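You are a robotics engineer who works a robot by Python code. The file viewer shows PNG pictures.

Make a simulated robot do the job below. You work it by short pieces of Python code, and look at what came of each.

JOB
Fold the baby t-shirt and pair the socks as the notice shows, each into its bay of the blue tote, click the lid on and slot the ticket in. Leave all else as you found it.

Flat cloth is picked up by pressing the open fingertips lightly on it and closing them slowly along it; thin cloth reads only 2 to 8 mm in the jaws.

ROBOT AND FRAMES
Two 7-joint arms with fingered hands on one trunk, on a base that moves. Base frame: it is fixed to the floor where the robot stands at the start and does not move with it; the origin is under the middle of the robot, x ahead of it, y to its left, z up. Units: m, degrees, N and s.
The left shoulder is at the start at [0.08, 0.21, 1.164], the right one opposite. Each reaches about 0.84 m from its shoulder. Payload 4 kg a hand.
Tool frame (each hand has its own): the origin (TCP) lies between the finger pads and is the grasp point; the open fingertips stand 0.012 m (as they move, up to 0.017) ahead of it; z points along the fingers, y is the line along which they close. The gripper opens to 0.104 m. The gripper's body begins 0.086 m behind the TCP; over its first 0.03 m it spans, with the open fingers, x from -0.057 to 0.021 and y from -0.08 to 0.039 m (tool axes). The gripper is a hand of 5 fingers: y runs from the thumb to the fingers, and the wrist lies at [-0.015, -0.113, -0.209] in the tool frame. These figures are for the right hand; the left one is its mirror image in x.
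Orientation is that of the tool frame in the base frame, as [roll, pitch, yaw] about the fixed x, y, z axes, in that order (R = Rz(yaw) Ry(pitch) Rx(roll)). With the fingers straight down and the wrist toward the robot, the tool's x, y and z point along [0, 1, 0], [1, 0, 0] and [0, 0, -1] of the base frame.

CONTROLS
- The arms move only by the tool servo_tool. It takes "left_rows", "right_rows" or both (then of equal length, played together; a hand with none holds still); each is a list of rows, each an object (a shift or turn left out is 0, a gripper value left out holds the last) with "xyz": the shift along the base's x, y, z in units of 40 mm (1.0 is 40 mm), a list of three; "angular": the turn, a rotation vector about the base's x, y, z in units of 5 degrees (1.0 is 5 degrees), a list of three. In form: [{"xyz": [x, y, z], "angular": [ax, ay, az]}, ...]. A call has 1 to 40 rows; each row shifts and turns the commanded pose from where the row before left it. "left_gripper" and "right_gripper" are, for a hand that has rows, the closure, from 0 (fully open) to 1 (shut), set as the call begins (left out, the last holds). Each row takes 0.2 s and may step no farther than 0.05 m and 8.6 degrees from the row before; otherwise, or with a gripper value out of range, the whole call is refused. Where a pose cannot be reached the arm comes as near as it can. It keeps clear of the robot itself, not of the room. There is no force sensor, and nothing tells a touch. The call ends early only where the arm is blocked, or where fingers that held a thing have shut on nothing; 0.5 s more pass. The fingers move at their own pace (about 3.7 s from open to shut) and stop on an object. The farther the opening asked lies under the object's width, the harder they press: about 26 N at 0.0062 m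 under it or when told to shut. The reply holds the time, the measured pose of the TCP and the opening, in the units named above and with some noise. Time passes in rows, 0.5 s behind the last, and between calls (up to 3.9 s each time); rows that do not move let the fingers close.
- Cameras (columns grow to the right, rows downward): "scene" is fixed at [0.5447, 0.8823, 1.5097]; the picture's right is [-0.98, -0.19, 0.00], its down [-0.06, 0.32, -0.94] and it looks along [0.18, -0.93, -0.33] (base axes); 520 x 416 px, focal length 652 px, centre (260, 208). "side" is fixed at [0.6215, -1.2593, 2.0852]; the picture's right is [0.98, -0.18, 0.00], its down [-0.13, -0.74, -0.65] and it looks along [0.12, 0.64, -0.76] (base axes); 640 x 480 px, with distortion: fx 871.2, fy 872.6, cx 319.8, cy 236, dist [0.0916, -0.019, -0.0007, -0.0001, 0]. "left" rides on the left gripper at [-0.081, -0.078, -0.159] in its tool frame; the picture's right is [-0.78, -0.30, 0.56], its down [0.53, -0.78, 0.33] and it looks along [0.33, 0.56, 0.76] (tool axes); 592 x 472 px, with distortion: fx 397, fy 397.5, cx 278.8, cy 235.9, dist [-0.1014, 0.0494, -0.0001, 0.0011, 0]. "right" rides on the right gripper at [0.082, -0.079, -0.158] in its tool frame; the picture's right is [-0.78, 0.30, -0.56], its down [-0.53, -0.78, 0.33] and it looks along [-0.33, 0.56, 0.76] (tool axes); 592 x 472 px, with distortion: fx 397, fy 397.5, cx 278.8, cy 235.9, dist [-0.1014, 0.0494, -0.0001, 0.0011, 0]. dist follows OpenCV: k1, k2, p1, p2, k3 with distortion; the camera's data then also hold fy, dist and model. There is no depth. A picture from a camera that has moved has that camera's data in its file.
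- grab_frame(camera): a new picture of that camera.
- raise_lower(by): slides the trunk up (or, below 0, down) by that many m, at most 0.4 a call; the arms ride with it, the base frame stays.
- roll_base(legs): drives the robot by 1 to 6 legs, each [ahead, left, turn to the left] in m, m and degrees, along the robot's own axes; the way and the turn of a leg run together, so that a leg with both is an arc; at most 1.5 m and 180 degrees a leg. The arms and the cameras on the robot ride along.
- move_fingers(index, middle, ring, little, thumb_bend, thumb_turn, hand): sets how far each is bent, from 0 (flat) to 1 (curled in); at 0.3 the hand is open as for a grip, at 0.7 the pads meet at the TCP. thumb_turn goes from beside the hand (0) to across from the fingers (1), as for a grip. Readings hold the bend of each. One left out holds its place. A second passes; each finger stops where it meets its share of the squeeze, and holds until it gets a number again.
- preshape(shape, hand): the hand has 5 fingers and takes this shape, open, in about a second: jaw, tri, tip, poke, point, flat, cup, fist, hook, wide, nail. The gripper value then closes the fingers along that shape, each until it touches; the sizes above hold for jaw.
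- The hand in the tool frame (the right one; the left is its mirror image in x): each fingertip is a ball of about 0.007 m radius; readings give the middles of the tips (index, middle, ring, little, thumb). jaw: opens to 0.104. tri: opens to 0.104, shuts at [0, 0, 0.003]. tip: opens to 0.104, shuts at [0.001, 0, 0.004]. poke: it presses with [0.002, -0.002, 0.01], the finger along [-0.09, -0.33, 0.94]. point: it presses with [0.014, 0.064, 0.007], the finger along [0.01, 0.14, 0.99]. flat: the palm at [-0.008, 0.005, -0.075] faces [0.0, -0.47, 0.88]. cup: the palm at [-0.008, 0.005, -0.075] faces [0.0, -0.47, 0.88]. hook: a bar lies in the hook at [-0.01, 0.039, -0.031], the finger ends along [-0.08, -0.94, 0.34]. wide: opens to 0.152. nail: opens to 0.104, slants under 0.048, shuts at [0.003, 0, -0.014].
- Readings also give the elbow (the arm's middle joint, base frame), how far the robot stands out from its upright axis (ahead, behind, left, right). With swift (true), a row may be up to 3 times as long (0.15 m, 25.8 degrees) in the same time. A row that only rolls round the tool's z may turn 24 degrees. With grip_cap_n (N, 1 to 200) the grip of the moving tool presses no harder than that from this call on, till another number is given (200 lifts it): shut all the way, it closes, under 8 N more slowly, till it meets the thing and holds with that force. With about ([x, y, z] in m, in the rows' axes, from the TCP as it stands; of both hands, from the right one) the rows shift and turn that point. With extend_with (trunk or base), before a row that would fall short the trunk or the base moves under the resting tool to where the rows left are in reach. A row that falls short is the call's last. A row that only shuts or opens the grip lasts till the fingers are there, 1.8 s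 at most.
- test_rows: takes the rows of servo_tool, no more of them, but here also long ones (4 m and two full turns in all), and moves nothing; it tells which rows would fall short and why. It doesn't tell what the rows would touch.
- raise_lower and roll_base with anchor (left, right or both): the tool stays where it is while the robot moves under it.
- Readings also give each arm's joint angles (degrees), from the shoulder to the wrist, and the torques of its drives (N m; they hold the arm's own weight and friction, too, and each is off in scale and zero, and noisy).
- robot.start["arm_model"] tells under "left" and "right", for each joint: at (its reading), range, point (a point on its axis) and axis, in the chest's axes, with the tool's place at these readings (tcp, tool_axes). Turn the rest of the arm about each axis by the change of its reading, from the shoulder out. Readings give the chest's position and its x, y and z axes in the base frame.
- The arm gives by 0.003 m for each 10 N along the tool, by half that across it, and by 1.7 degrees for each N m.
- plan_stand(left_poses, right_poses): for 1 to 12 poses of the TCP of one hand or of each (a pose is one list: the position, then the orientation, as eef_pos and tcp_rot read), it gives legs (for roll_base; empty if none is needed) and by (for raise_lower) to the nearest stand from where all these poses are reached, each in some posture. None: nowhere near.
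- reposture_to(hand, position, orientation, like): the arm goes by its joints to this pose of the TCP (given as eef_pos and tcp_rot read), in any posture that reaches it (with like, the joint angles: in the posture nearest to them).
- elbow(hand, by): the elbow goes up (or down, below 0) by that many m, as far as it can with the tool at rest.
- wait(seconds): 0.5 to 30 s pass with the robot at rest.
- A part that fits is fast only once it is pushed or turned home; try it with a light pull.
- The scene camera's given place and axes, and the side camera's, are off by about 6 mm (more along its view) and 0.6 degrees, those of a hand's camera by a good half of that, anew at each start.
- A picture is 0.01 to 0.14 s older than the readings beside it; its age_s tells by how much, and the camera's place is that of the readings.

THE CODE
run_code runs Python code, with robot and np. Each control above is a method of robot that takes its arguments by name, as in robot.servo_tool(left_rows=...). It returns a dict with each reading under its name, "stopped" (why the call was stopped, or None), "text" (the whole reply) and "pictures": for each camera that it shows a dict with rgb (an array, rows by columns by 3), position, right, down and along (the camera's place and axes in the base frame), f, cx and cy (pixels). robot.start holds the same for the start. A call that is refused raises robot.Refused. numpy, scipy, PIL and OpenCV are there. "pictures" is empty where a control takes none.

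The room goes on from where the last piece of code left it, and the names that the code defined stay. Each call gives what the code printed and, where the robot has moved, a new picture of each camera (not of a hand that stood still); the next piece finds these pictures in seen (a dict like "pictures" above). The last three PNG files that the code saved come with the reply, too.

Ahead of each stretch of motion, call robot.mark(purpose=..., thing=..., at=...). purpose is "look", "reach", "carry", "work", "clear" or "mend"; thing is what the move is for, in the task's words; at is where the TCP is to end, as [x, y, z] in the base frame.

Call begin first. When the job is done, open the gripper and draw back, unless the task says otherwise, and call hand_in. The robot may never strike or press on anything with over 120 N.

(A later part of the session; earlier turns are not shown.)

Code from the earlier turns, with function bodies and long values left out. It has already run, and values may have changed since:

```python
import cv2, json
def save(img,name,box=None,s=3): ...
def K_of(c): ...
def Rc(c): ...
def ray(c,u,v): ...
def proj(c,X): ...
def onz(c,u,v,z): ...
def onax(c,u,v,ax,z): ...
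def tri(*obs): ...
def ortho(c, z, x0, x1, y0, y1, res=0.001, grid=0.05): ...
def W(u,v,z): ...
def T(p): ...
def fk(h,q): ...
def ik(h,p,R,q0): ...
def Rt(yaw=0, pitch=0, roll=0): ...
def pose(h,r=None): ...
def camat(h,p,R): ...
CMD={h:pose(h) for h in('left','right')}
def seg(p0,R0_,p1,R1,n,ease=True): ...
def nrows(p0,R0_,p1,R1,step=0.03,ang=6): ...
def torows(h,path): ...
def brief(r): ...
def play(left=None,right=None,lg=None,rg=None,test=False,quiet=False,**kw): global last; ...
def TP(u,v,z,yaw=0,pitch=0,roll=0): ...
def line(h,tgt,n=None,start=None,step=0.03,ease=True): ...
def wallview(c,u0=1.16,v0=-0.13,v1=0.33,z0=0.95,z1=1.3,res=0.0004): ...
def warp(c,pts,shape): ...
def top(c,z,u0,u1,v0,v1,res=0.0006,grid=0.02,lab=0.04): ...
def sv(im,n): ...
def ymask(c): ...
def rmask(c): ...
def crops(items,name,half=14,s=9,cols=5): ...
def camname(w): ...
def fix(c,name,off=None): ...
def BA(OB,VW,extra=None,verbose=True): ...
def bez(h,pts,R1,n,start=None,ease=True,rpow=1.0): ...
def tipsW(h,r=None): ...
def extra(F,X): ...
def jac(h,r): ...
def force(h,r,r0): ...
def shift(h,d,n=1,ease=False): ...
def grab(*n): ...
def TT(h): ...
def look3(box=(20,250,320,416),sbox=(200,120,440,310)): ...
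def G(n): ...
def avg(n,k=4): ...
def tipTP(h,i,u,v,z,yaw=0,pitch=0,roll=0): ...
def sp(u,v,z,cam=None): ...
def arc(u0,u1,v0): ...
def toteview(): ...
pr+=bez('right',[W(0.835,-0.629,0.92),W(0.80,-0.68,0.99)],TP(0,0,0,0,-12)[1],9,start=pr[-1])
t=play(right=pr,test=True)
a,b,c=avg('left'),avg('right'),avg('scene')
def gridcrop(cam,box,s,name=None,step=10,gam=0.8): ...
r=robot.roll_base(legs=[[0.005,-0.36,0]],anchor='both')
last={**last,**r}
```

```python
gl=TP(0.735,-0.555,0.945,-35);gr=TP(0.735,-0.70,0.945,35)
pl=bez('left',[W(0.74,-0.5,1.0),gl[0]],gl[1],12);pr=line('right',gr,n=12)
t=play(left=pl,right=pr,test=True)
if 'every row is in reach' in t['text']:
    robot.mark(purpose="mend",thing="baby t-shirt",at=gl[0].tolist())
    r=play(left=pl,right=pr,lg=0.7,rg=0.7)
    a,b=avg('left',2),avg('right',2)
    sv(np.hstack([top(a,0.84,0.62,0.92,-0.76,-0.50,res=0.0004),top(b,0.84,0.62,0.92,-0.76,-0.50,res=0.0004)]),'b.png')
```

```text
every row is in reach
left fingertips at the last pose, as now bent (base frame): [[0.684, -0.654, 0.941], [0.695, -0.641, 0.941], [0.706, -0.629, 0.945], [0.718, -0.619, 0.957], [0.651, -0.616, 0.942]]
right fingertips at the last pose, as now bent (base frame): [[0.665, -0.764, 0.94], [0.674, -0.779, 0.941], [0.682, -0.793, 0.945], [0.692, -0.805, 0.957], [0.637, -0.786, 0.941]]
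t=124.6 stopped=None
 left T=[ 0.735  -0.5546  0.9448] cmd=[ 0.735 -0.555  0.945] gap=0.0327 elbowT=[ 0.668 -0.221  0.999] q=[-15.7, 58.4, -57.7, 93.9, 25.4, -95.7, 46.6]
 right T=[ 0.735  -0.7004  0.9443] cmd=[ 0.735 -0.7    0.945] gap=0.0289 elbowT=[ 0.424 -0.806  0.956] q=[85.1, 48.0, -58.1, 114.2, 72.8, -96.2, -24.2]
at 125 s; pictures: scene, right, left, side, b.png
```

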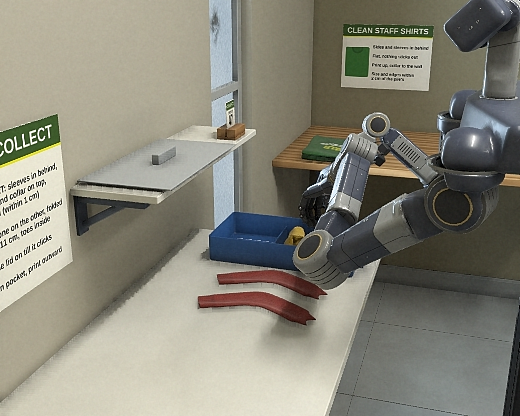

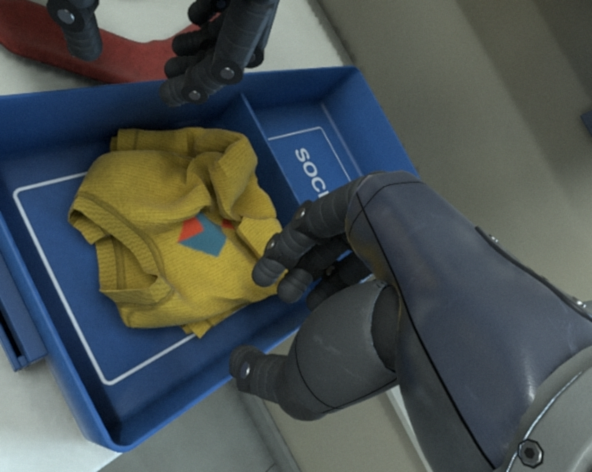

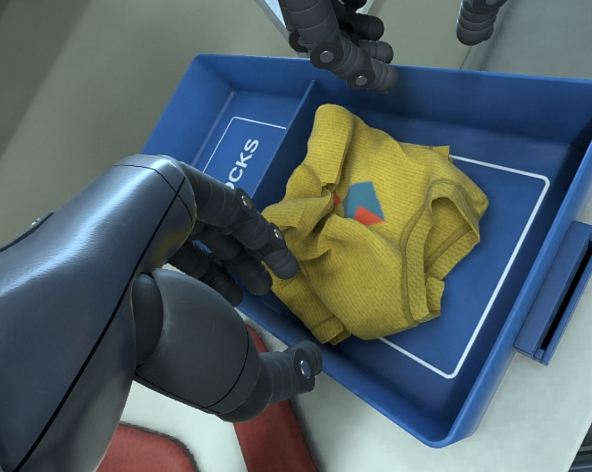

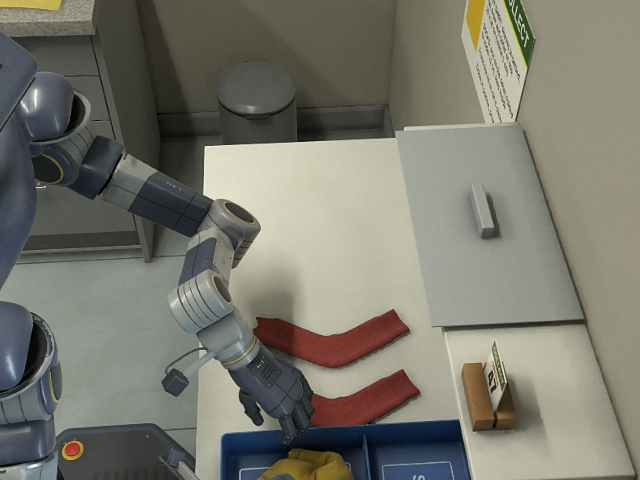

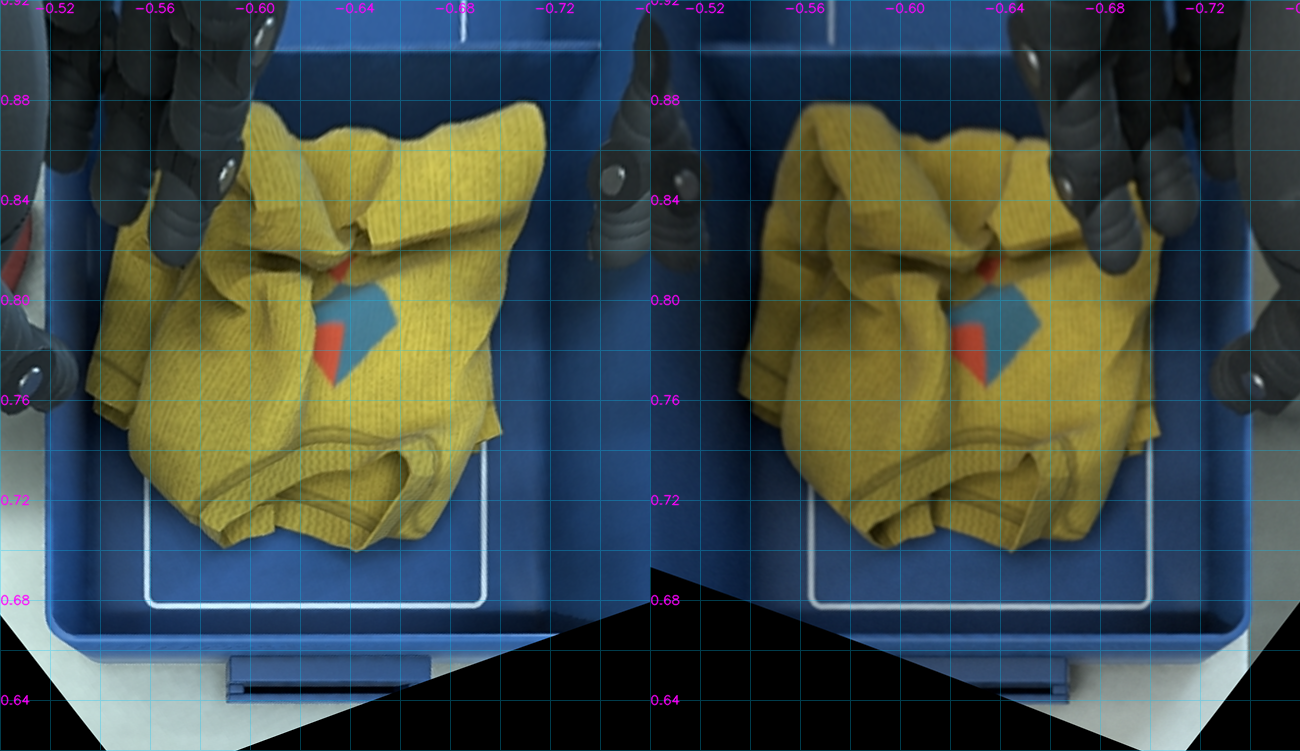

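```python
g=TP(0.718,-0.663,0.836,30)
robot.mark(purpose="mend",thing="baby t-shirt",at=g[0].tolist())
ref=dict(last)
pr=bez('right',[W(0.718,-0.665,0.91),W(0.716,-0.664,0.88),g[0]],g[1],11)
pl=line('left',TP(0.735,-0.54,0.945,-35),n=5)
t=play(left=pl,right=pr,test=True)
if 'every row is in reach' in t['text']:
    r=play(left=pl,right=pr,rg=0.76);print(force('right',r,ref).round(1))
    if r['stopped'] is None:
        pr=shift('right',(0.003,0.002,0),2)
        r=play(right=pr+[pr[-1]]*4,rg=1);print(r['right_fingertips'])
    a,b=avg('left',2),avg('right',2)
    sv(np.hstack([top(a,0.84,0.62,0.92,-0.76,-0.50,res=0.0004),top(b,0.84,0.62,0.92,-0.76,-0.50,res=0.0004)]),'b.png')
```

```text
every row is in reach
left fingertips at the last pose, as now bent (base frame): [[0.684, -0.638, 0.941], [0.696, -0.625, 0.941], [0.706, -0.613, 0.945], [0.718, -0.602, 0.957], [0.653, -0.602, 0.942]]
right fingertips at the last pose, as now bent (base frame): [[0.658, -0.724, 0.831], [0.666, -0.739, 0.832], [0.673, -0.755, 0.836], [0.681, -0.768, 0.848], [0.619, -0.748, 0.832]]
t=127.3 stopped=None
 left T=[ 0.7345 -0.5401  0.9448] cmd=[ 0.735 -0.54   0.945] gap=0.0327 elbowT=[ 0.667 -0.21   0.993] q=[-13.4, 57.2, -57.8, 96.6, 25.5, -96.6, 45.6]
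 right T=[ 0.7182 -0.6624  0.8385] cmd=[ 0.718 -0.663  0.836] gap=0.0254 elbowT=[ 0.384 -0.67   0.877] q=[103.7, 17.8, -77.4, 118.5, 46.3, -92.4, -38.7]
[ 0.7 -7.1  2.8]
t=129.0 stopped=None
 left T=[ 0.7346 -0.5398  0.945 ] cmd=[ 0.735 -0.54   0.945] gap=0.0327 elbowT=[ 0.667 -0.211  0.993] q=[-13.4, 57.3, -57.7, 96.6, 25.6, -96.7, 45.6]
 right T=[ 0.721  -0.6597  0.8374] cmd=[ 0.721 -0.661  0.836] gap=0.0 elbowT=[ 0.391 -0.661  0.873] q=[100.0, 15.6, -73.5, 118.4, 44.2, -93.8, -39.3]
[[0.0063, 0.0014, 0.004], [-0.0109, 0.0075, 0.0026], [-0.0284, 0.0005, -0.0007], [-0.0417, 0.0021, -0.0122], [-0.0021, -0.005, 0.0031]]
at 129 s; pictures: scene, right, left, side, b.png
```

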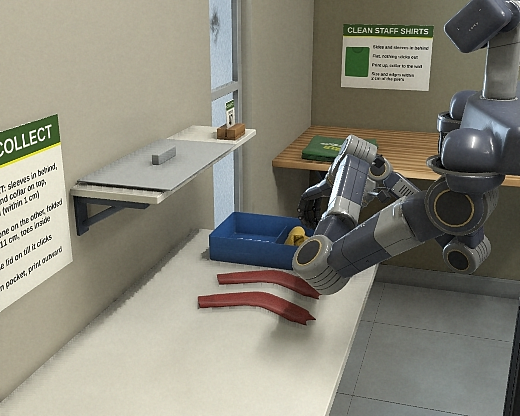

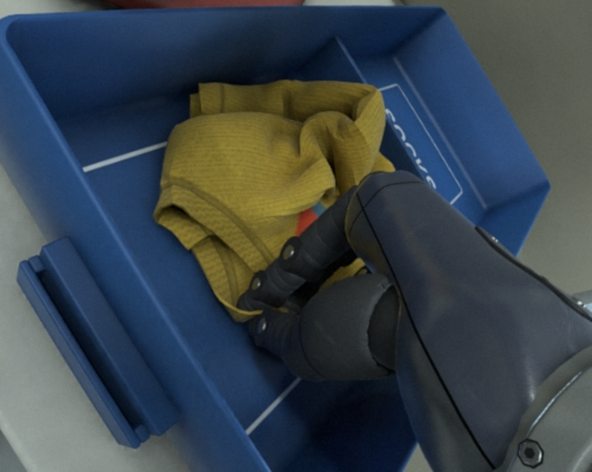

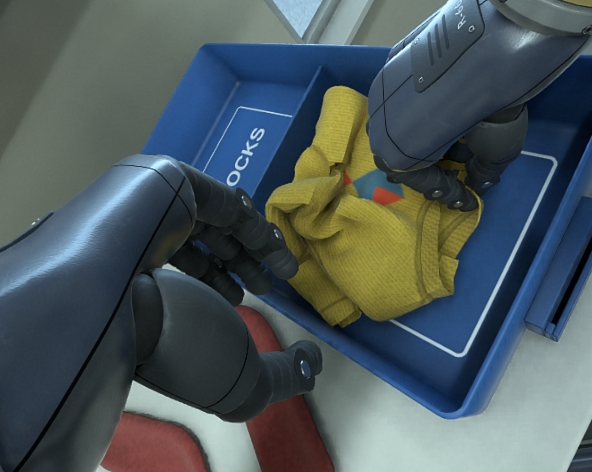

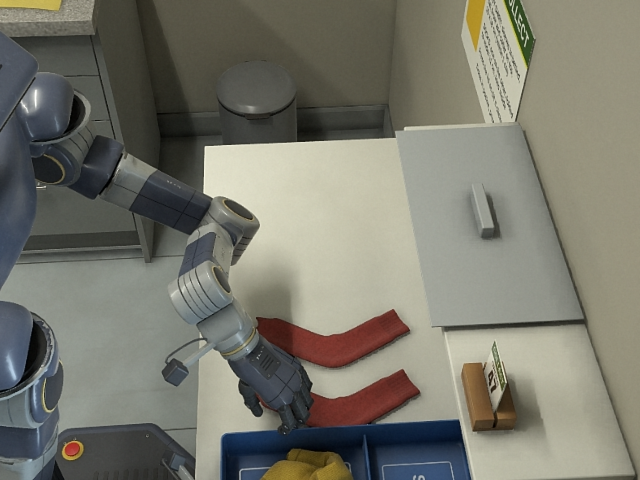

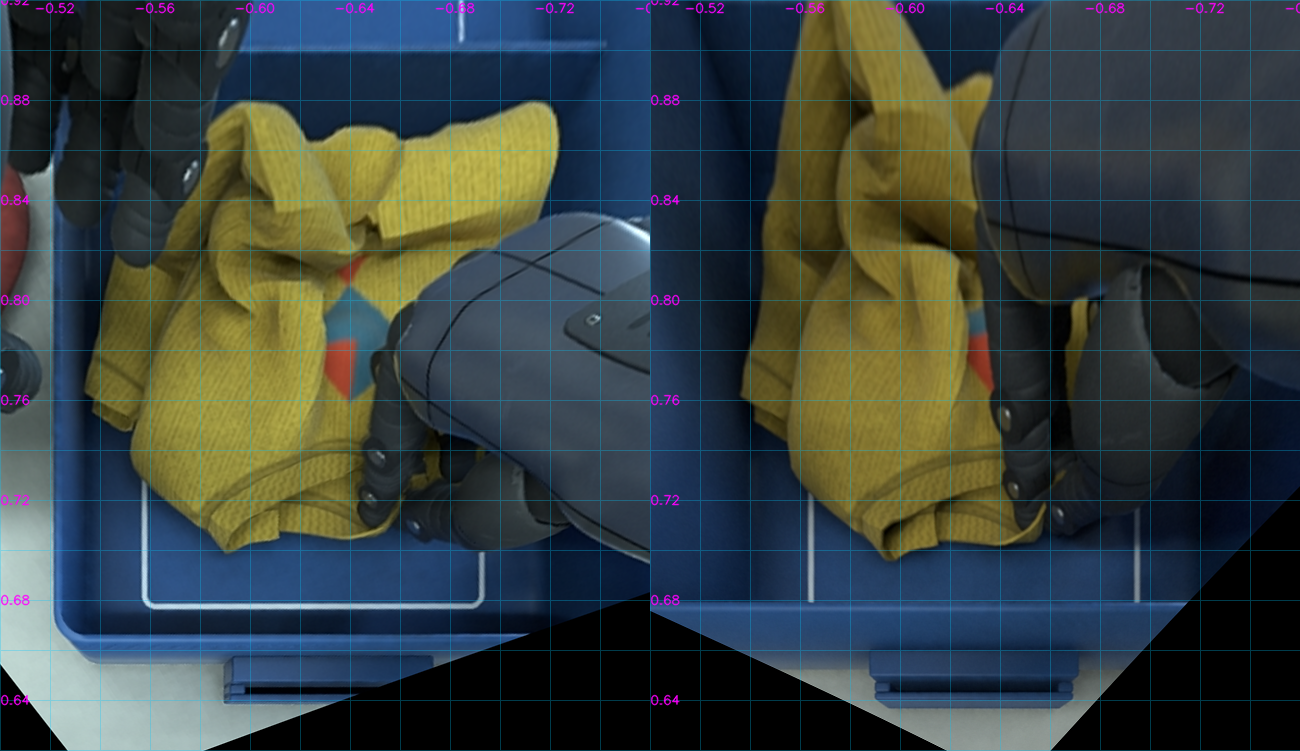

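```python
robot.mark(purpose="mend",thing="baby t-shirt",at=W(0.712,-0.68,0.856).tolist())
r=play(right=line('right',TP(0.712,-0.680,0.856,33),n=5))
a,b=avg('left',2),avg('right',2)
sv(np.hstack([top(a,0.84,0.62,0.92,-0.76,-0.50,res=0.0004),top(b,0.84,0.62,0.92,-0.76,-0.50,res=0.0004)]),'b.png')
for g in [TP(0.728,-0.587,0.836,-35),TP(0.732,-0.58,0.836,-35),TP(0.735,-0.575,0.836,-35)]:
    play(left=bez('left',[g[0]+[0,0,0.08],g[0]],g[1],10),test=True)
```

```text
t=130.8 stopped=None
 left T=[ 0.7346 -0.5402  0.945 ] cmd=[ 0.735 -0.54   0.945] gap=0.0327 elbowT=[ 0.667 -0.21   0.993] q=[-13.4, 57.3, -57.7, 96.7, 25.6, -96.7, 45.6]
 right T=[ 0.712  -0.6801  0.8564] cmd=[ 0.712 -0.68   0.856] gap=0.0 elbowT=[ 0.395 -0.687  0.881] q=[95.8, 20.9, -65.2, 117.8, 51.6, -98.1, -40.6]
every row is in reach
left fingertips at the last pose, as now bent (base frame): [[0.672, -0.683, 0.832], [0.684, -0.671, 0.832], [0.694, -0.659, 0.836], [0.706, -0.648, 0.848], [0.641, -0.648, 0.833]]
every row is in reach
left fingertips at the last pose, as now bent (base frame): [[0.677, -0.677, 0.832], [0.688, -0.664, 0.832], [0.699, -0.652, 0.836], [0.711, -0.642, 0.848], [0.646, -0.642, 0.833]]
every row is in reach
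left fingertips at the last pose, as now bent (base frame): [[0.68, -0.672, 0.832], [0.692, -0.66, 0.832], [0.702, -0.648, 0.836], [0.714, -0.637, 0.848], [0.649, -0.637, 0.833]]
at 131 s; pictures: scene, right, side, b.png
```

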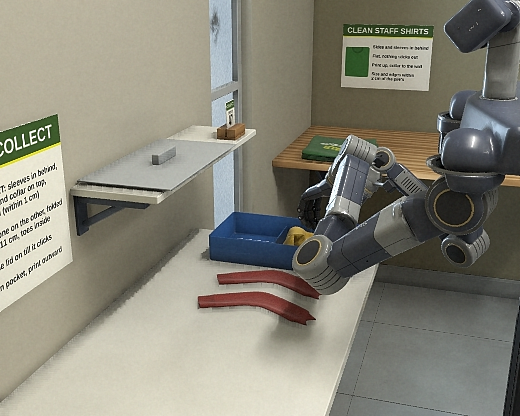

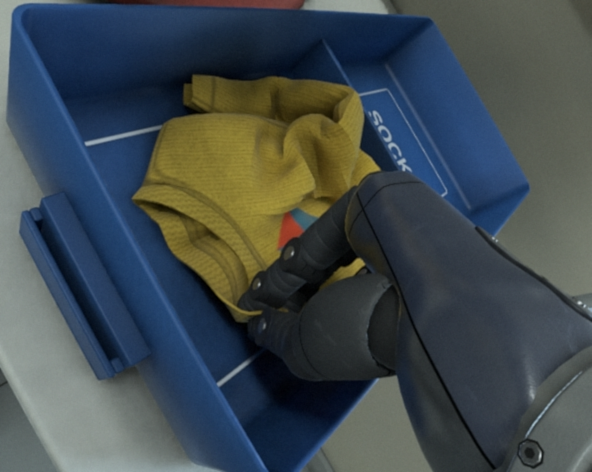

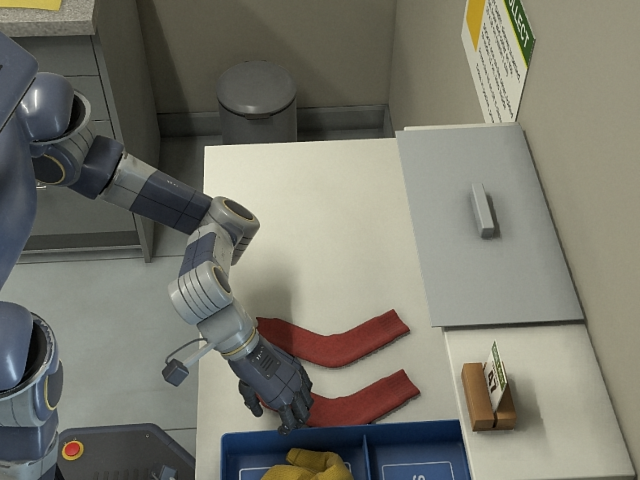

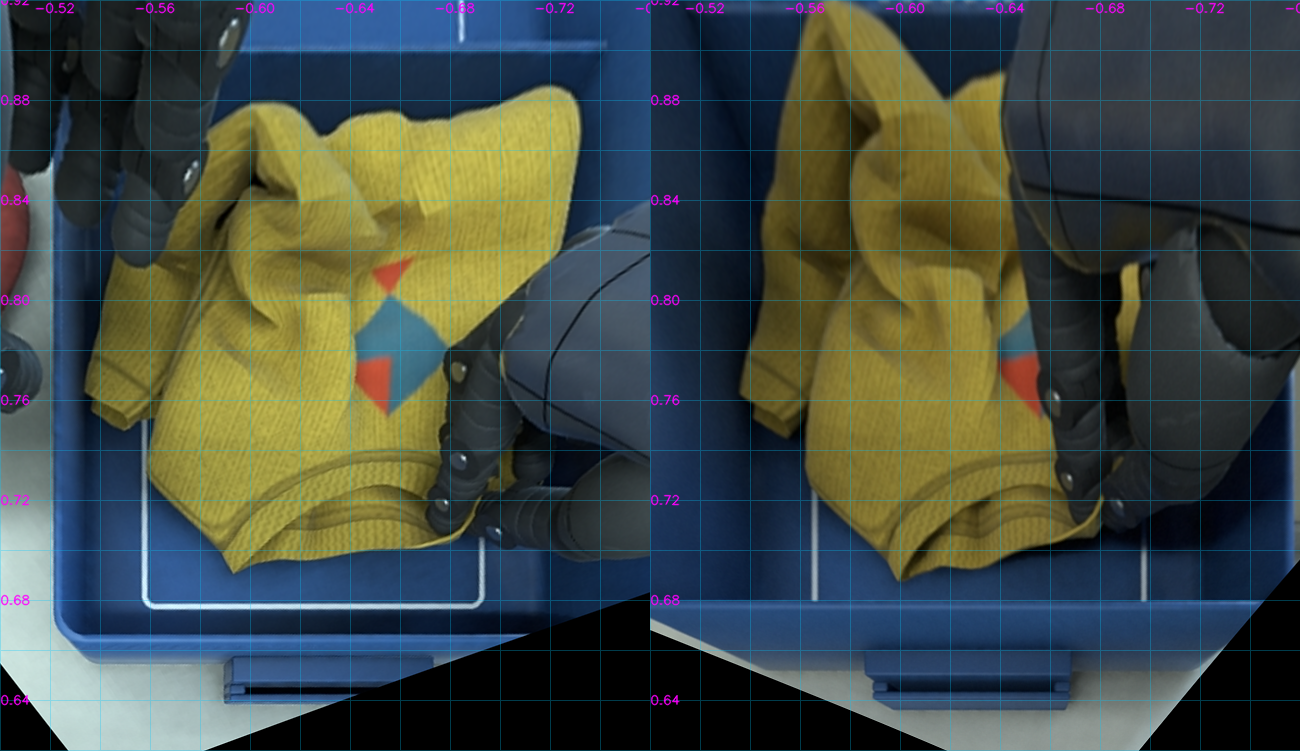

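```python
g=TP(0.729,-0.582,0.836,-40)
robot.mark(purpose="mend",thing="baby t-shirt",at=g[0].tolist())
ref=dict(last)
pl=bez('left',[W(0.729,-0.582,0.93),W(0.727,-0.581,0.88),g[0]],g[1],11)
t=play(left=pl,test=True)
if 'every row is in reach' in t['text']:
    r=play(left=pl,lg=0.75);print(force('left',r,ref).round(1))
    if r['stopped'] is None:
        pl=shift('left',(0.003,-0.002,0),2)
        r=play(left=pl+[pl[-1]]*4,lg=1);print(r['left_fingertips'])
```

```text
every row is in reach
left fingertips at the last pose, as now bent (base frame): [[0.672, -0.68, 0.832], [0.684, -0.668, 0.832], [0.696, -0.657, 0.836], [0.709, -0.648, 0.848], [0.644, -0.642, 0.833]]
t=133.9 stopped=None
 left T=[ 0.729  -0.5818  0.8372] cmd=[ 0.729 -0.582  0.836] gap=0.0254 elbowT=[ 0.637 -0.21   0.956] q=[-15.5, 47.7, -65.2, 85.3, 17.8, -77.8, 44.2]
 right T=[ 0.7118 -0.6799  0.8563] cmd=[ 0.712 -0.68   0.856] gap=0.0 elbowT=[ 0.395 -0.686  0.881] q=[95.8, 20.8, -65.3, 117.8, 51.5, -98.0, -40.6]
[ 2.  -2.   0.5]
t=135.6 stopped=None
 left T=[ 0.7321 -0.5843  0.8376] cmd=[ 0.732 -0.584  0.836] gap=0.0 elbowT=[ 0.638 -0.212  0.958] q=[-15.9, 48.1, -64.8, 84.5, 18.1, -77.3, 44.0]
 right T=[ 0.7118 -0.6798  0.8563] cmd=[ 0.712 -0.68   0.856] gap=0.0 elbowT=[ 0.395 -0.686  0.881] q=[95.8, 20.8, -65.3, 117.8, 51.5, -98.0, -40.6]
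[[-0.0065, 0.0053, 0.005], [0.0107, 0.0041, 0.0038], [0.0271, -0.0003, 0.0005], [0.0431, 0.0003, -0.0119], [0.0005, -0.0044, 0.0036]]
at 136 s; pictures: scene, left, side
```

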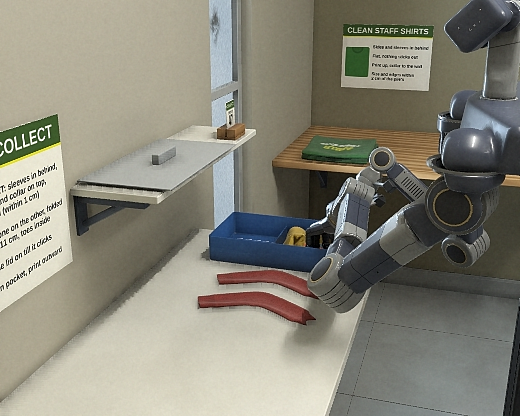

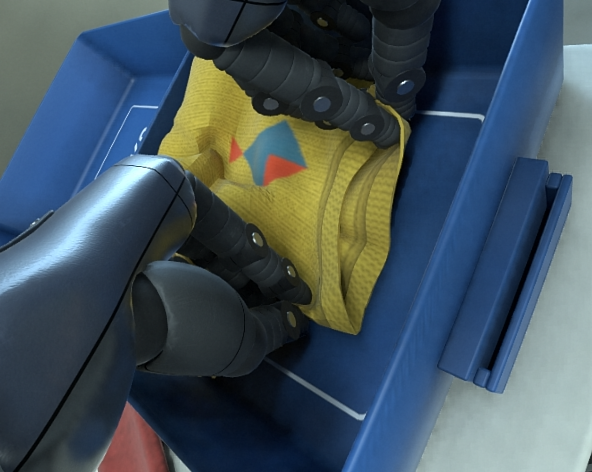

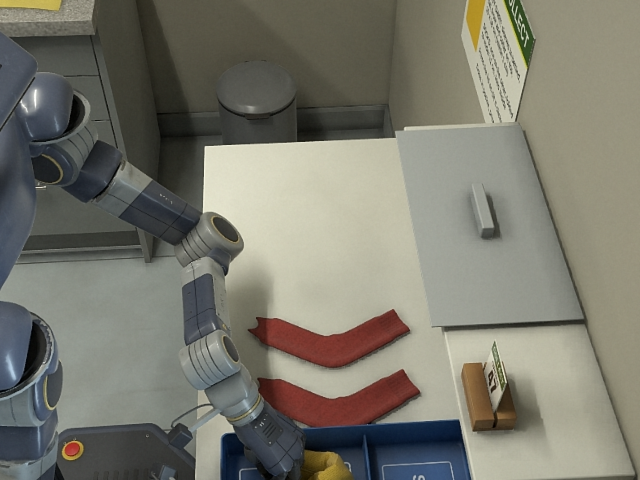

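```python
robot.mark(purpose="mend",thing="baby t-shirt",at=W(0.83,-0.565,1.01).tolist())
pl=bez('left',[W(0.725,-0.572,0.90),W(0.76,-0.565,0.98),W(0.83,-0.565,1.01)],TP(0,0,0,-38)[1],16)
pr=bez('right',[W(0.715,-0.678,0.91),W(0.76,-0.678,0.985),W(0.83,-0.678,1.016)],TP(0,0,0,36)[1],16)
t=play(left=pl,right=pr,test=True)
if 'every row is in reach' in t['text']:
    r=play(left=pl,right=pr)
    c=avg('scene',4);save(c['rgb'],'c.png',(240,150,400,290),7)
```

```text
every row is in reach
left fingertips at the last pose, as now bent (base frame): [[0.762, -0.661, 1.005], [0.773, -0.649, 1.006], [0.782, -0.634, 1.009], [0.793, -0.624, 1.022], [0.759, -0.65, 1.007]]
right fingertips at the last pose, as now bent (base frame): [[0.748, -0.759, 1.012], [0.762, -0.771, 1.013], [0.764, -0.79, 1.016], [0.773, -0.802, 1.028], [0.748, -0.769, 1.014]]
t=139.6 stopped=None
 left T=[ 0.8298 -0.5654  1.0102] cmd=[ 0.83  -0.565  1.01 ] gap=0.0 elbowT=[ 0.697 -0.235  1.057] q=[-16.4, 71.6, -49.2, 74.8, 35.6, -89.7, 31.0]
 right T=[ 0.8296 -0.6779  1.0158] cmd=[ 0.83  -0.678  1.016] gap=0.0 elbowT=[ 0.542 -0.821  1.013] q=[59.8, 62.5, -44.5, 97.7, 72.3, -98.1, -16.3]
at 140 s; pictures: scene, right, left, side, c.png
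```

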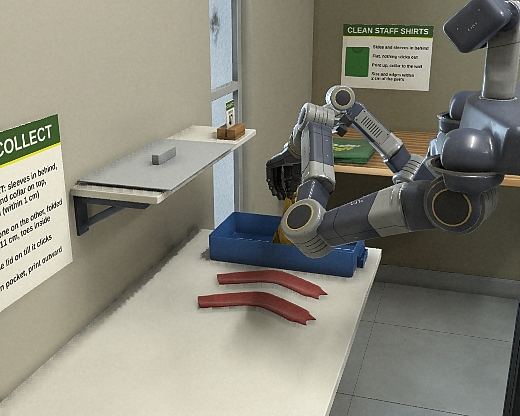

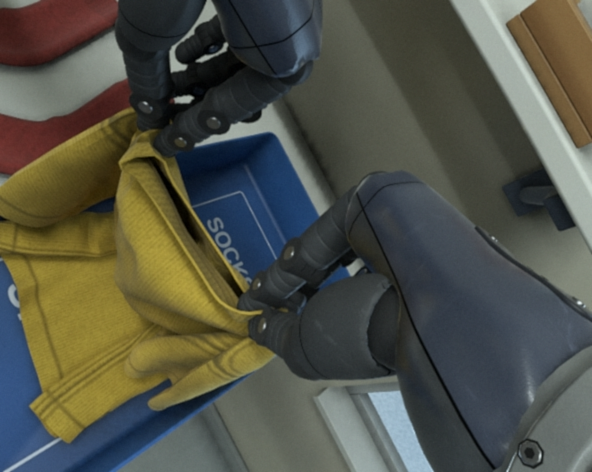

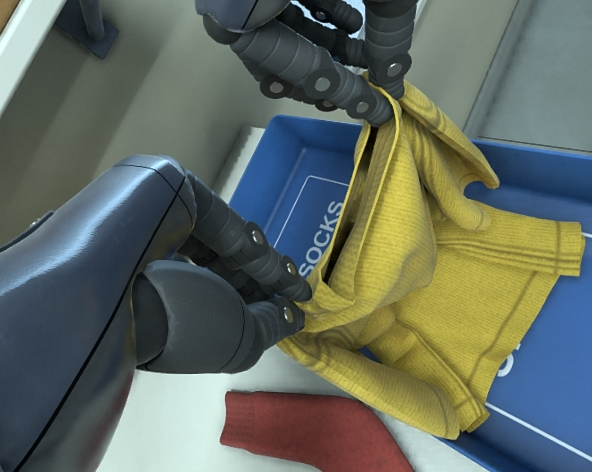

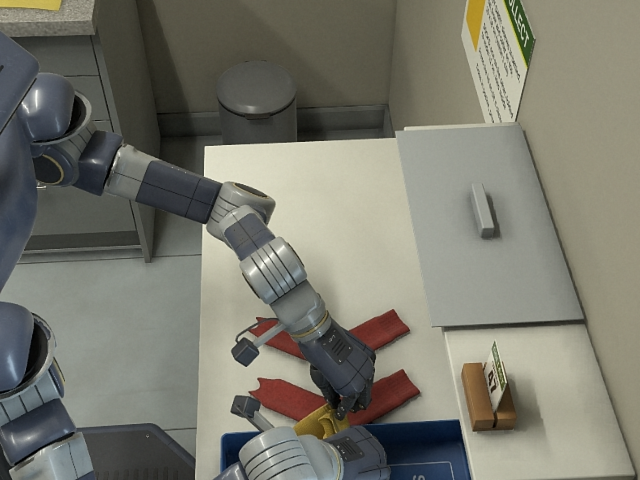

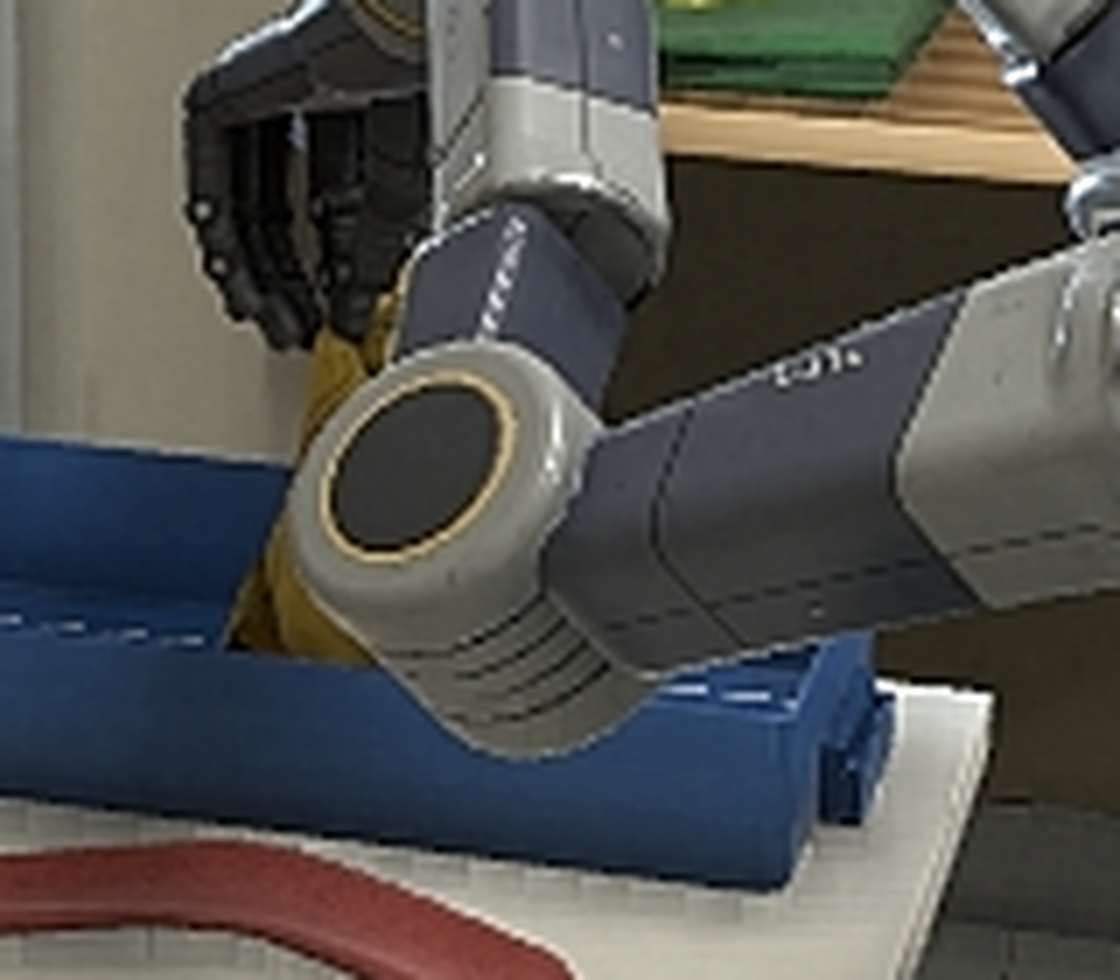

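```python
def sync(r):
    global last
    last={**last,**r}
    for h in('left','right'):CMD[h]=pose(h)
    brief(r);print('base',T([*r['robot x, y, heading'][:2],0]),r['robot x, y, heading'][2],r['trunk travel left (down, up)'])
robot.mark(purpose="mend",thing="baby t-shirt",at=W(0.83,-0.565,1.26).tolist())
sync(robot.raise_lower(by=0.25))
c=avg('scene',2);save(c['rgb'],'c.png',(220,60,400,290),4)
```

```text
t=144.1 stopped=None
 left T=[ 0.8307 -0.5663  1.2586] cmd=[ 0.8307 -0.5663  1.2586] gap=0.0 elbowT=[ 0.698 -0.232  1.309] q=[-16.0, 72.0, -50.3, 74.8, 36.4, -89.2, 31.5]
 right T=[ 0.8304 -0.6789  1.265 ] cmd=[ 0.8304 -0.6789  1.265 ] gap=0.0 elbowT=[ 0.54  -0.822  1.263] q=[60.3, 62.7, -45.1, 97.7, 72.7, -97.6, -16.2]
base [ 0.3391 -0.3796  0.    ] -5.9 [-0.789, 0.051]
at 144 s; pictures: scene, right, left, side, c.png
```

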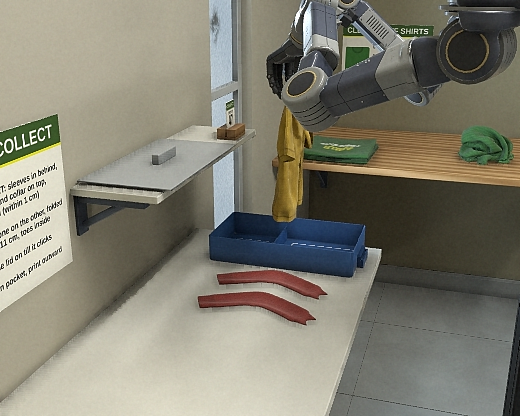

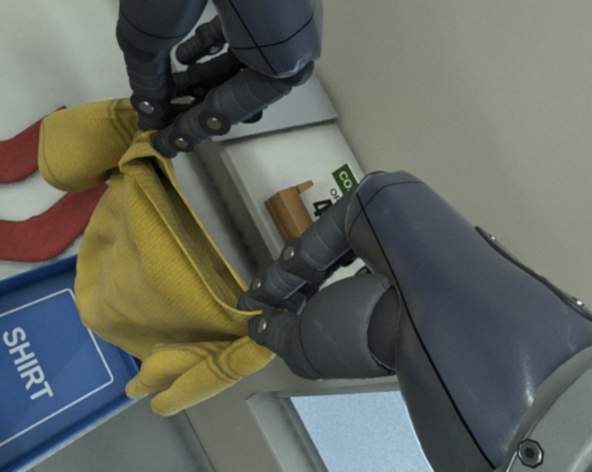

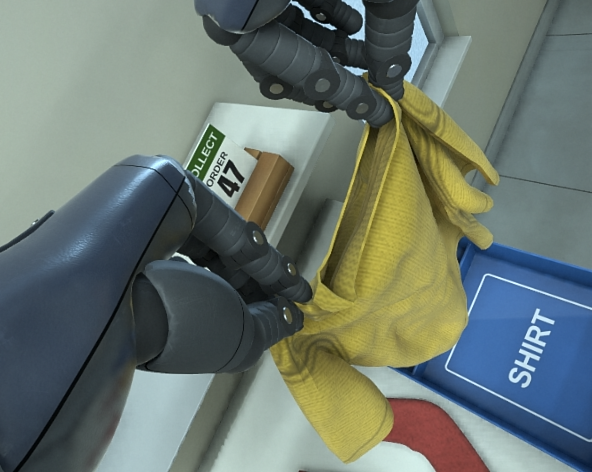

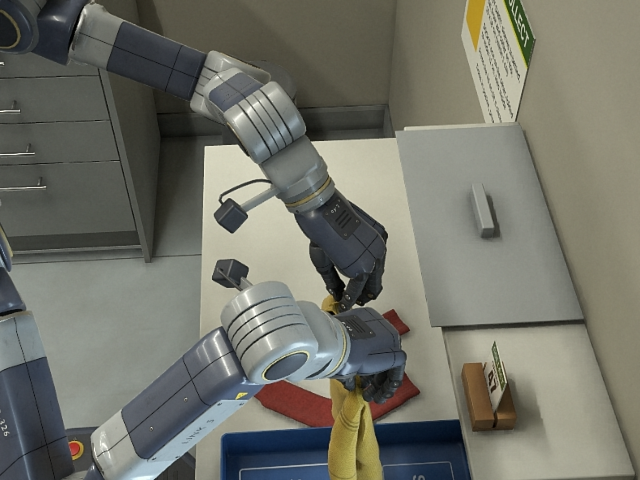

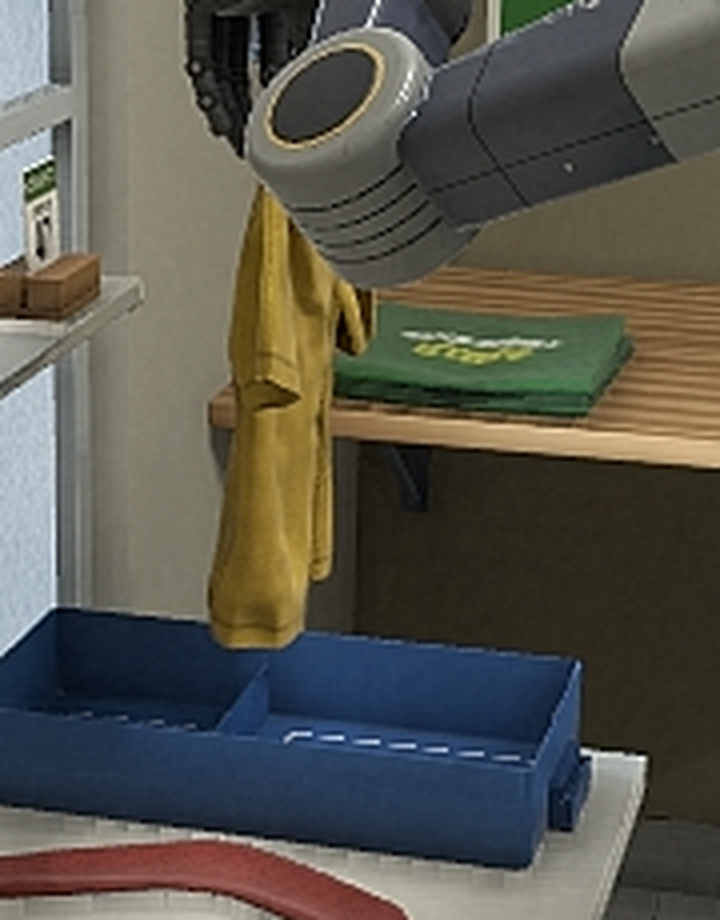

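```python
robot.mark(purpose="mend",thing="baby t-shirt",at=W(0.57,0.03,1.0).tolist())
pl=line('left',TP(0.81,-0.305,1.259,-37),n=14);pr=line('right',TP(0.81,-0.419,1.265,36),n=14)
t=play(left=pl,right=pr,test=True)
if 'every row is in reach' in t['text']:
    r=play(left=pl,right=pr)
    sync(robot.roll_base(legs=[[-0.245,0.335,0]]))
    if last['stopped'] is None and T(last['left_eef_pos'])[0]<0.58:
        sync(robot.raise_lower(by=-0.28))
```

```text
every row is in reach
left fingertips at the last pose, as now bent (base frame): [[0.77, -0.401, 1.255], [0.782, -0.387, 1.255], [0.788, -0.371, 1.259], [0.801, -0.361, 1.272], [0.77, -0.389, 1.258]]
right fingertips at the last pose, as now bent (base frame): [[0.757, -0.498, 1.262], [0.771, -0.511, 1.263], [0.772, -0.529, 1.266], [0.782, -0.541, 1.278], [0.757, -0.508, 1.264]]
t=148.5 stopped=None
 left T=[ 0.8093 -0.3026  1.2597] cmd=[ 0.81  -0.305  1.259] gap=0.0 elbowT=[ 0.637 -0.056  1.235] q=[24.7, 56.2, -43.0, 110.4, 48.8, -104.1, 13.1]
 right T=[ 0.8092 -0.4173  1.2653] cmd=[ 0.81  -0.419  1.265] gap=0.0 elbowT=[ 0.661 -0.725  1.289] q=[26.2, 67.5, -56.2, 108.4, 55.4, -95.0, 26.4]
t=151.7 stopped=None
 left T=[0.5671 0.0319 1.2599] cmd=[0.5671 0.0319 1.2599] gap=0.0 elbowT=[0.396 0.277 1.235] q=[24.7, 56.2, -43.0, 110.4, 48.8, -104.0, 13.1]
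 right T=[ 0.5668 -0.0834  1.2652] cmd=[ 0.5668 -0.0834  1.2652] gap=0.0 elbowT=[ 0.419 -0.39   1.289] q=[26.1, 67.5, -56.2, 108.3, 55.4, -95.2, 26.3]
base [ 0.1044 -0.0473  0.    ] -6.5 [-0.789, 0.051]
t=155.5 stopped=None
 left T=[0.5676 0.0307 0.98  ] cmd=[0.5676 0.0307 0.98  ] gap=0.0 elbowT=[0.397 0.277 0.955] q=[24.6, 56.3, -43.0, 110.3, 48.8, -104.1, 13.3]
 right T=[ 0.5677 -0.0844  0.9854] cmd=[ 0.5677 -0.0844  0.9854] gap=0.0 elbowT=[ 0.42  -0.39   1.009] q=[26.0, 67.6, -56.0, 108.2, 55.4, -95.2, 26.2]
base [ 0.1045 -0.0474  0.    ] -6.6 [-0.509, 0.331]
at 156 s; pictures: scene, right, left, side
```

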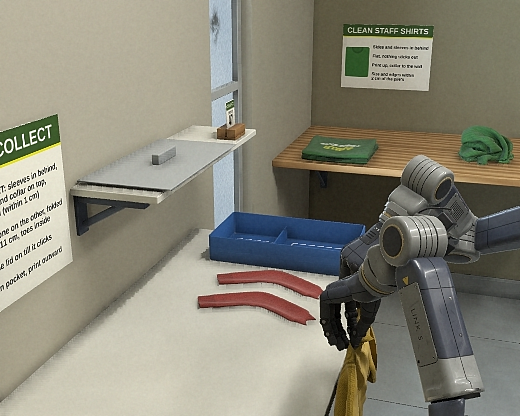

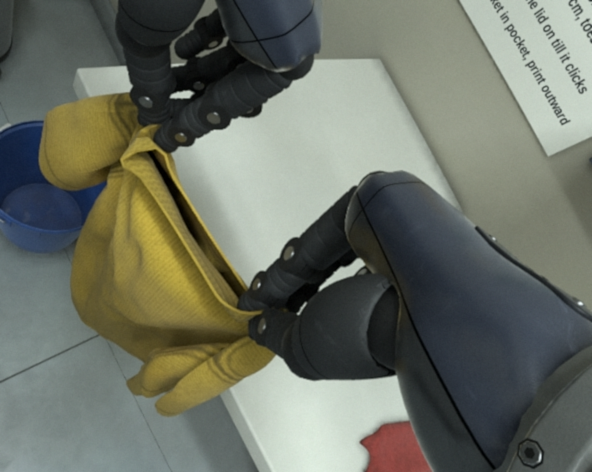

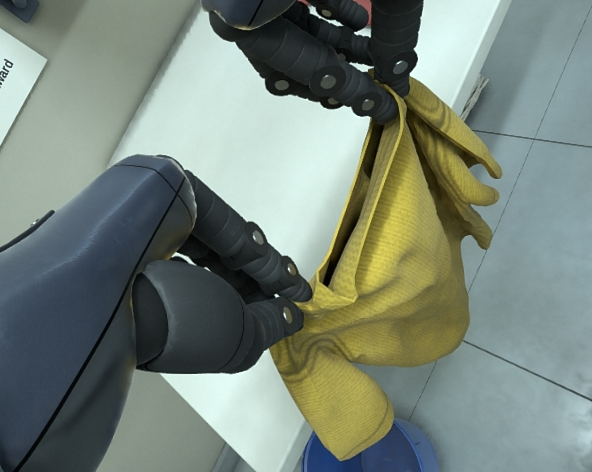

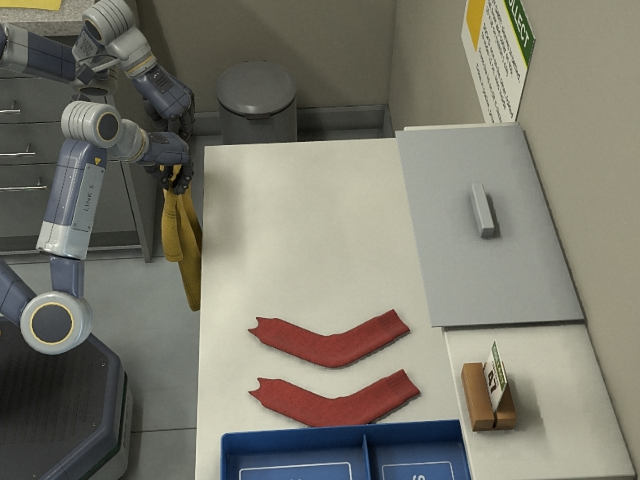

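```python
robot.mark(purpose="mend",thing="baby t-shirt",at=W(0.94,0.031,0.875).tolist())
pl=bez('left',[W(0.59,0.031,0.90),W(0.70,0.031,0.872)],TP(0,0,0,-37)[1],14)
pr=bez('right',[W(0.59,-0.084,0.905),W(0.70,-0.084,0.875)],TP(0,0,0,36)[1],14)
t=play(left=pl,right=pr,test=True)
if 'every row is in reach' in t['text']:
    r=play(left=pl,right=pr)
    if min(r['left_elbow'][2],r['right_elbow'][2])>0.91:
        sync(robot.roll_base(legs=[[0.235,0,0]]))
    d=avg('side',2);sv(top(d,0.828,0.56,1.04,-0.30,0.2,res=0.0005),'c.png')
```

```text
every row is in reach
left fingertips at the last pose, as now bent (base frame): [[0.699, -0.056, 0.867], [0.71, -0.042, 0.867], [0.717, -0.027, 0.871], [0.729, -0.016, 0.884], [0.698, -0.045, 0.87]]
right fingertips at the last pose, as now bent (base frame): [[0.685, -0.153, 0.871], [0.699, -0.166, 0.872], [0.7, -0.184, 0.875], [0.709, -0.196, 0.887], [0.685, -0.163, 0.873]]
t=159.7 stopped=None
 left T=[0.6998 0.0311 0.8716] cmd=[0.7   0.031 0.872] gap=0.0 elbowT=[0.393 0.258 0.941] q=[20.3, 52.6, -45.8, 78.6, 42.7, -78.0, -6.0]
 right T=[ 0.6997 -0.0836  0.8752] cmd=[ 0.7   -0.084  0.875] gap=0.0 elbowT=[ 0.417 -0.364  0.983] q=[21.0, 61.4, -60.9, 77.0, 49.6, -71.1, 6.3]
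t=162.2 stopped=None
 left T=[0.9356 0.0304 0.8709] cmd=[0.9356 0.0304 0.8709] gap=0.0 elbowT=[0.629 0.257 0.941] q=[20.2, 52.6, -45.8, 78.6, 42.7, -78.0, -6.0]
 right T=[ 0.9355 -0.0841  0.8746] cmd=[ 0.9355 -0.0841  0.8746] gap=0.0 elbowT=[ 0.651 -0.364  0.983] q=[20.9, 61.4, -60.9, 77.0, 49.6, -71.1, 6.2]
base [ 0.3382 -0.0483  0.    ] -6.6 [-0.51, 0.33]
at 162 s; pictures: scene, right, left, side, c.png
```

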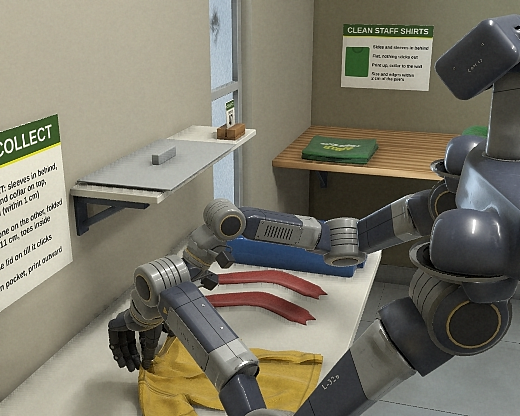

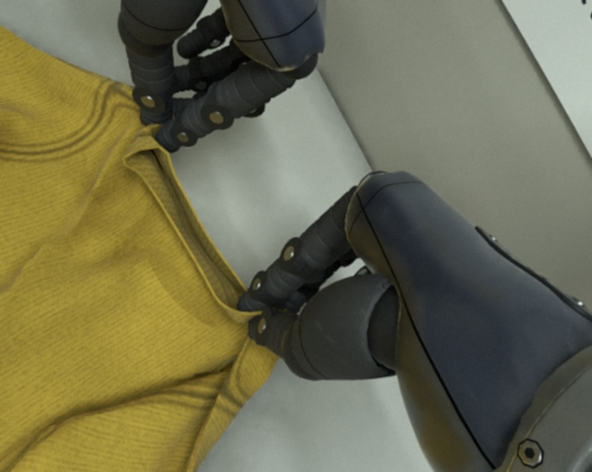

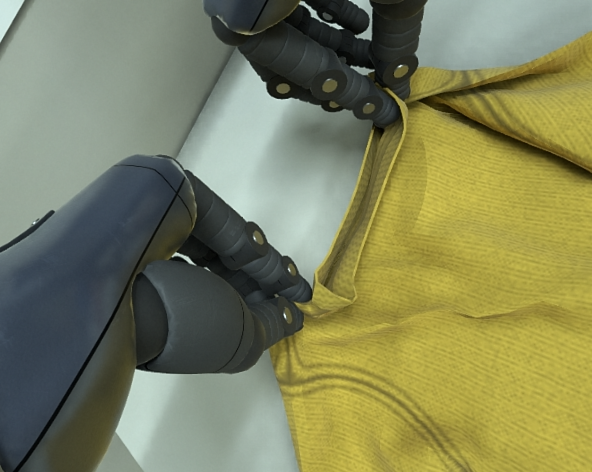

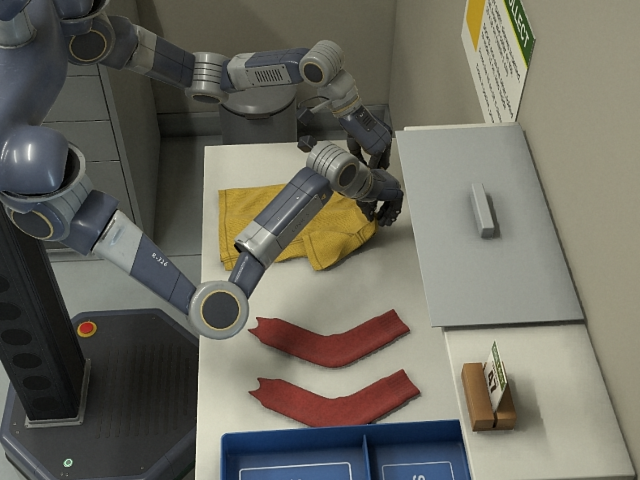

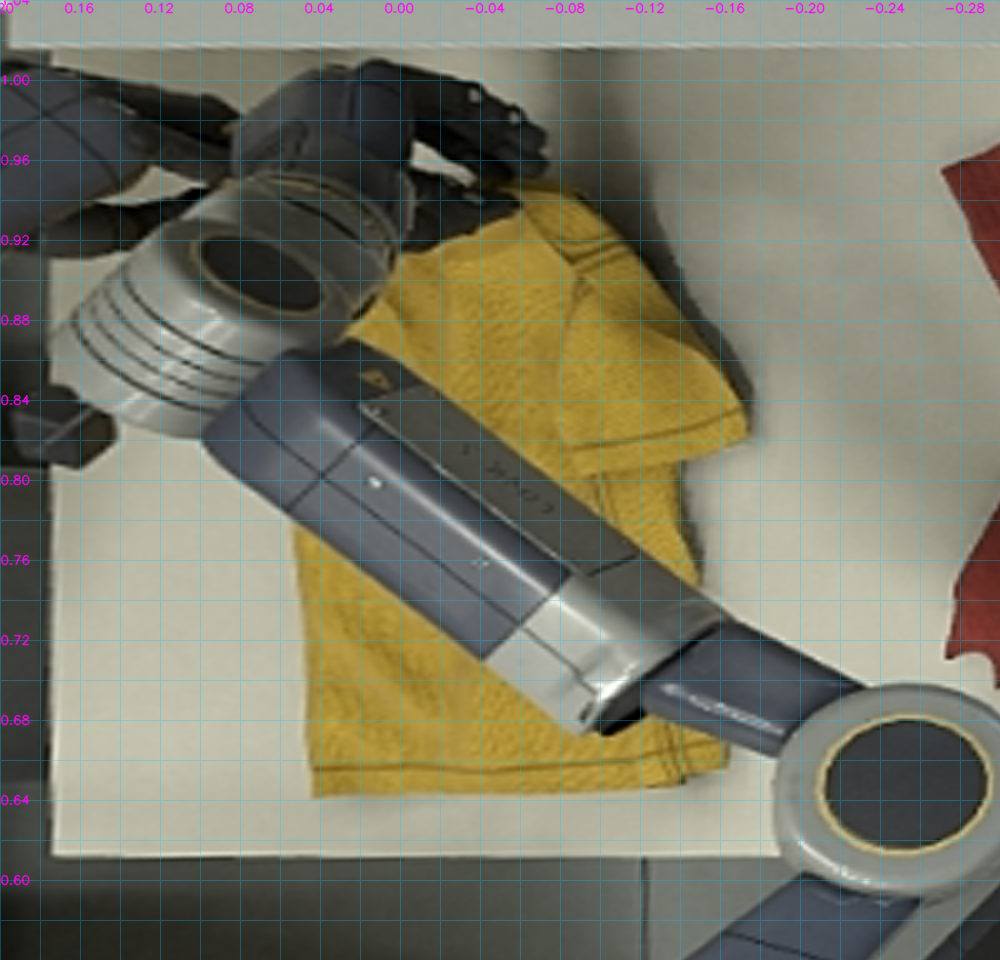

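```python
robot.mark(purpose="mend",thing="baby t-shirt",at=W(0.972,0.031,0.843).tolist())
pl=line('left',TP(0.970,0.031,0.843,-37),n=6);pr=line('right',TP(0.974,-0.084,0.843,36),n=6)
t=play(left=pl,right=pr,test=True)
if 'every row is in reach' in t['text']:
    r=play(left=pl,right=pr)
    robot.mark(purpose="clear",thing="baby t-shirt",at=W(0.86,0.16,0.96).tolist())
    a1=TP(0.985,0.033,0.846,-37);b1=TP(0.988,-0.086,0.846,36)
    pl=line('left',a1,n=4,ease=False);pr=line('right',b1,n=4,ease=False)
    pl+=bez('left',[W(1.0,0.04,0.88),W(0.95,0.12,0.95),W(0.86,0.15,0.96)],TP(0,0,0,-55)[1],12,start=a1)
    pr+=bez('right',[W(1.0,-0.09,0.87),W(0.90,-0.15,0.90),W(0.82,-0.24,0.96)],TP(0,0,0,55)[1],12,start=b1)
    t=play(left=pl,right=pr,test=True)
    print([T(p).round(3).tolist() for p,R in pr[::2]])
```

```text
every row is in reach
left fingertips at the last pose, as now bent (base frame): [[0.967, -0.086, 0.839], [0.978, -0.072, 0.839], [0.985, -0.056, 0.843], [0.997, -0.046, 0.856], [0.966, -0.075, 0.842]]
right fingertips at the last pose, as now bent (base frame): [[0.957, -0.184, 0.84], [0.971, -0.196, 0.841], [0.972, -0.215, 0.844], [0.981, -0.227, 0.856], [0.957, -0.194, 0.842]]
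t=163.9 stopped=None
 left T=[0.9697 0.031  0.8433] cmd=[0.97  0.031 0.843] gap=0.0 elbowT=[0.638 0.247 0.948] q=[17.0, 54.1, -44.9, 67.5, 43.7, -71.2, -11.0]
 right T=[ 0.9739 -0.0838  0.8436] cmd=[ 0.974 -0.084  0.843] gap=0.0 elbowT=[ 0.66  -0.346  0.984] q=[16.5, 61.8, -59.7, 64.3, 50.9, -64.2, -0.4]
every row is in reach
left fingertips at the last pose, as now bent (base frame): [[0.868, 0.045, 0.956], [0.883, 0.055, 0.956], [0.894, 0.068, 0.96], [0.909, 0.074, 0.973], [0.871, 0.056, 0.959]]
right fingertips at the last pose, as now bent (base frame): [[0.784, -0.323, 0.957], [0.802, -0.33, 0.958], [0.809, -0.347, 0.961], [0.822, -0.356, 0.973], [0.787, -0.332, 0.959]]
[[0.978, -0.084, 0.844], [0.984, -0.085, 0.845], [0.989, -0.087, 0.85], [0.983, -0.095, 0.861], [0.958, -0.115, 0.879], [0.916, -0.149, 0.902], [0.869, -0.19, 0.928], [0.832, -0.227, 0.951]]
at 164 s; pictures: scene, right, left, side
```

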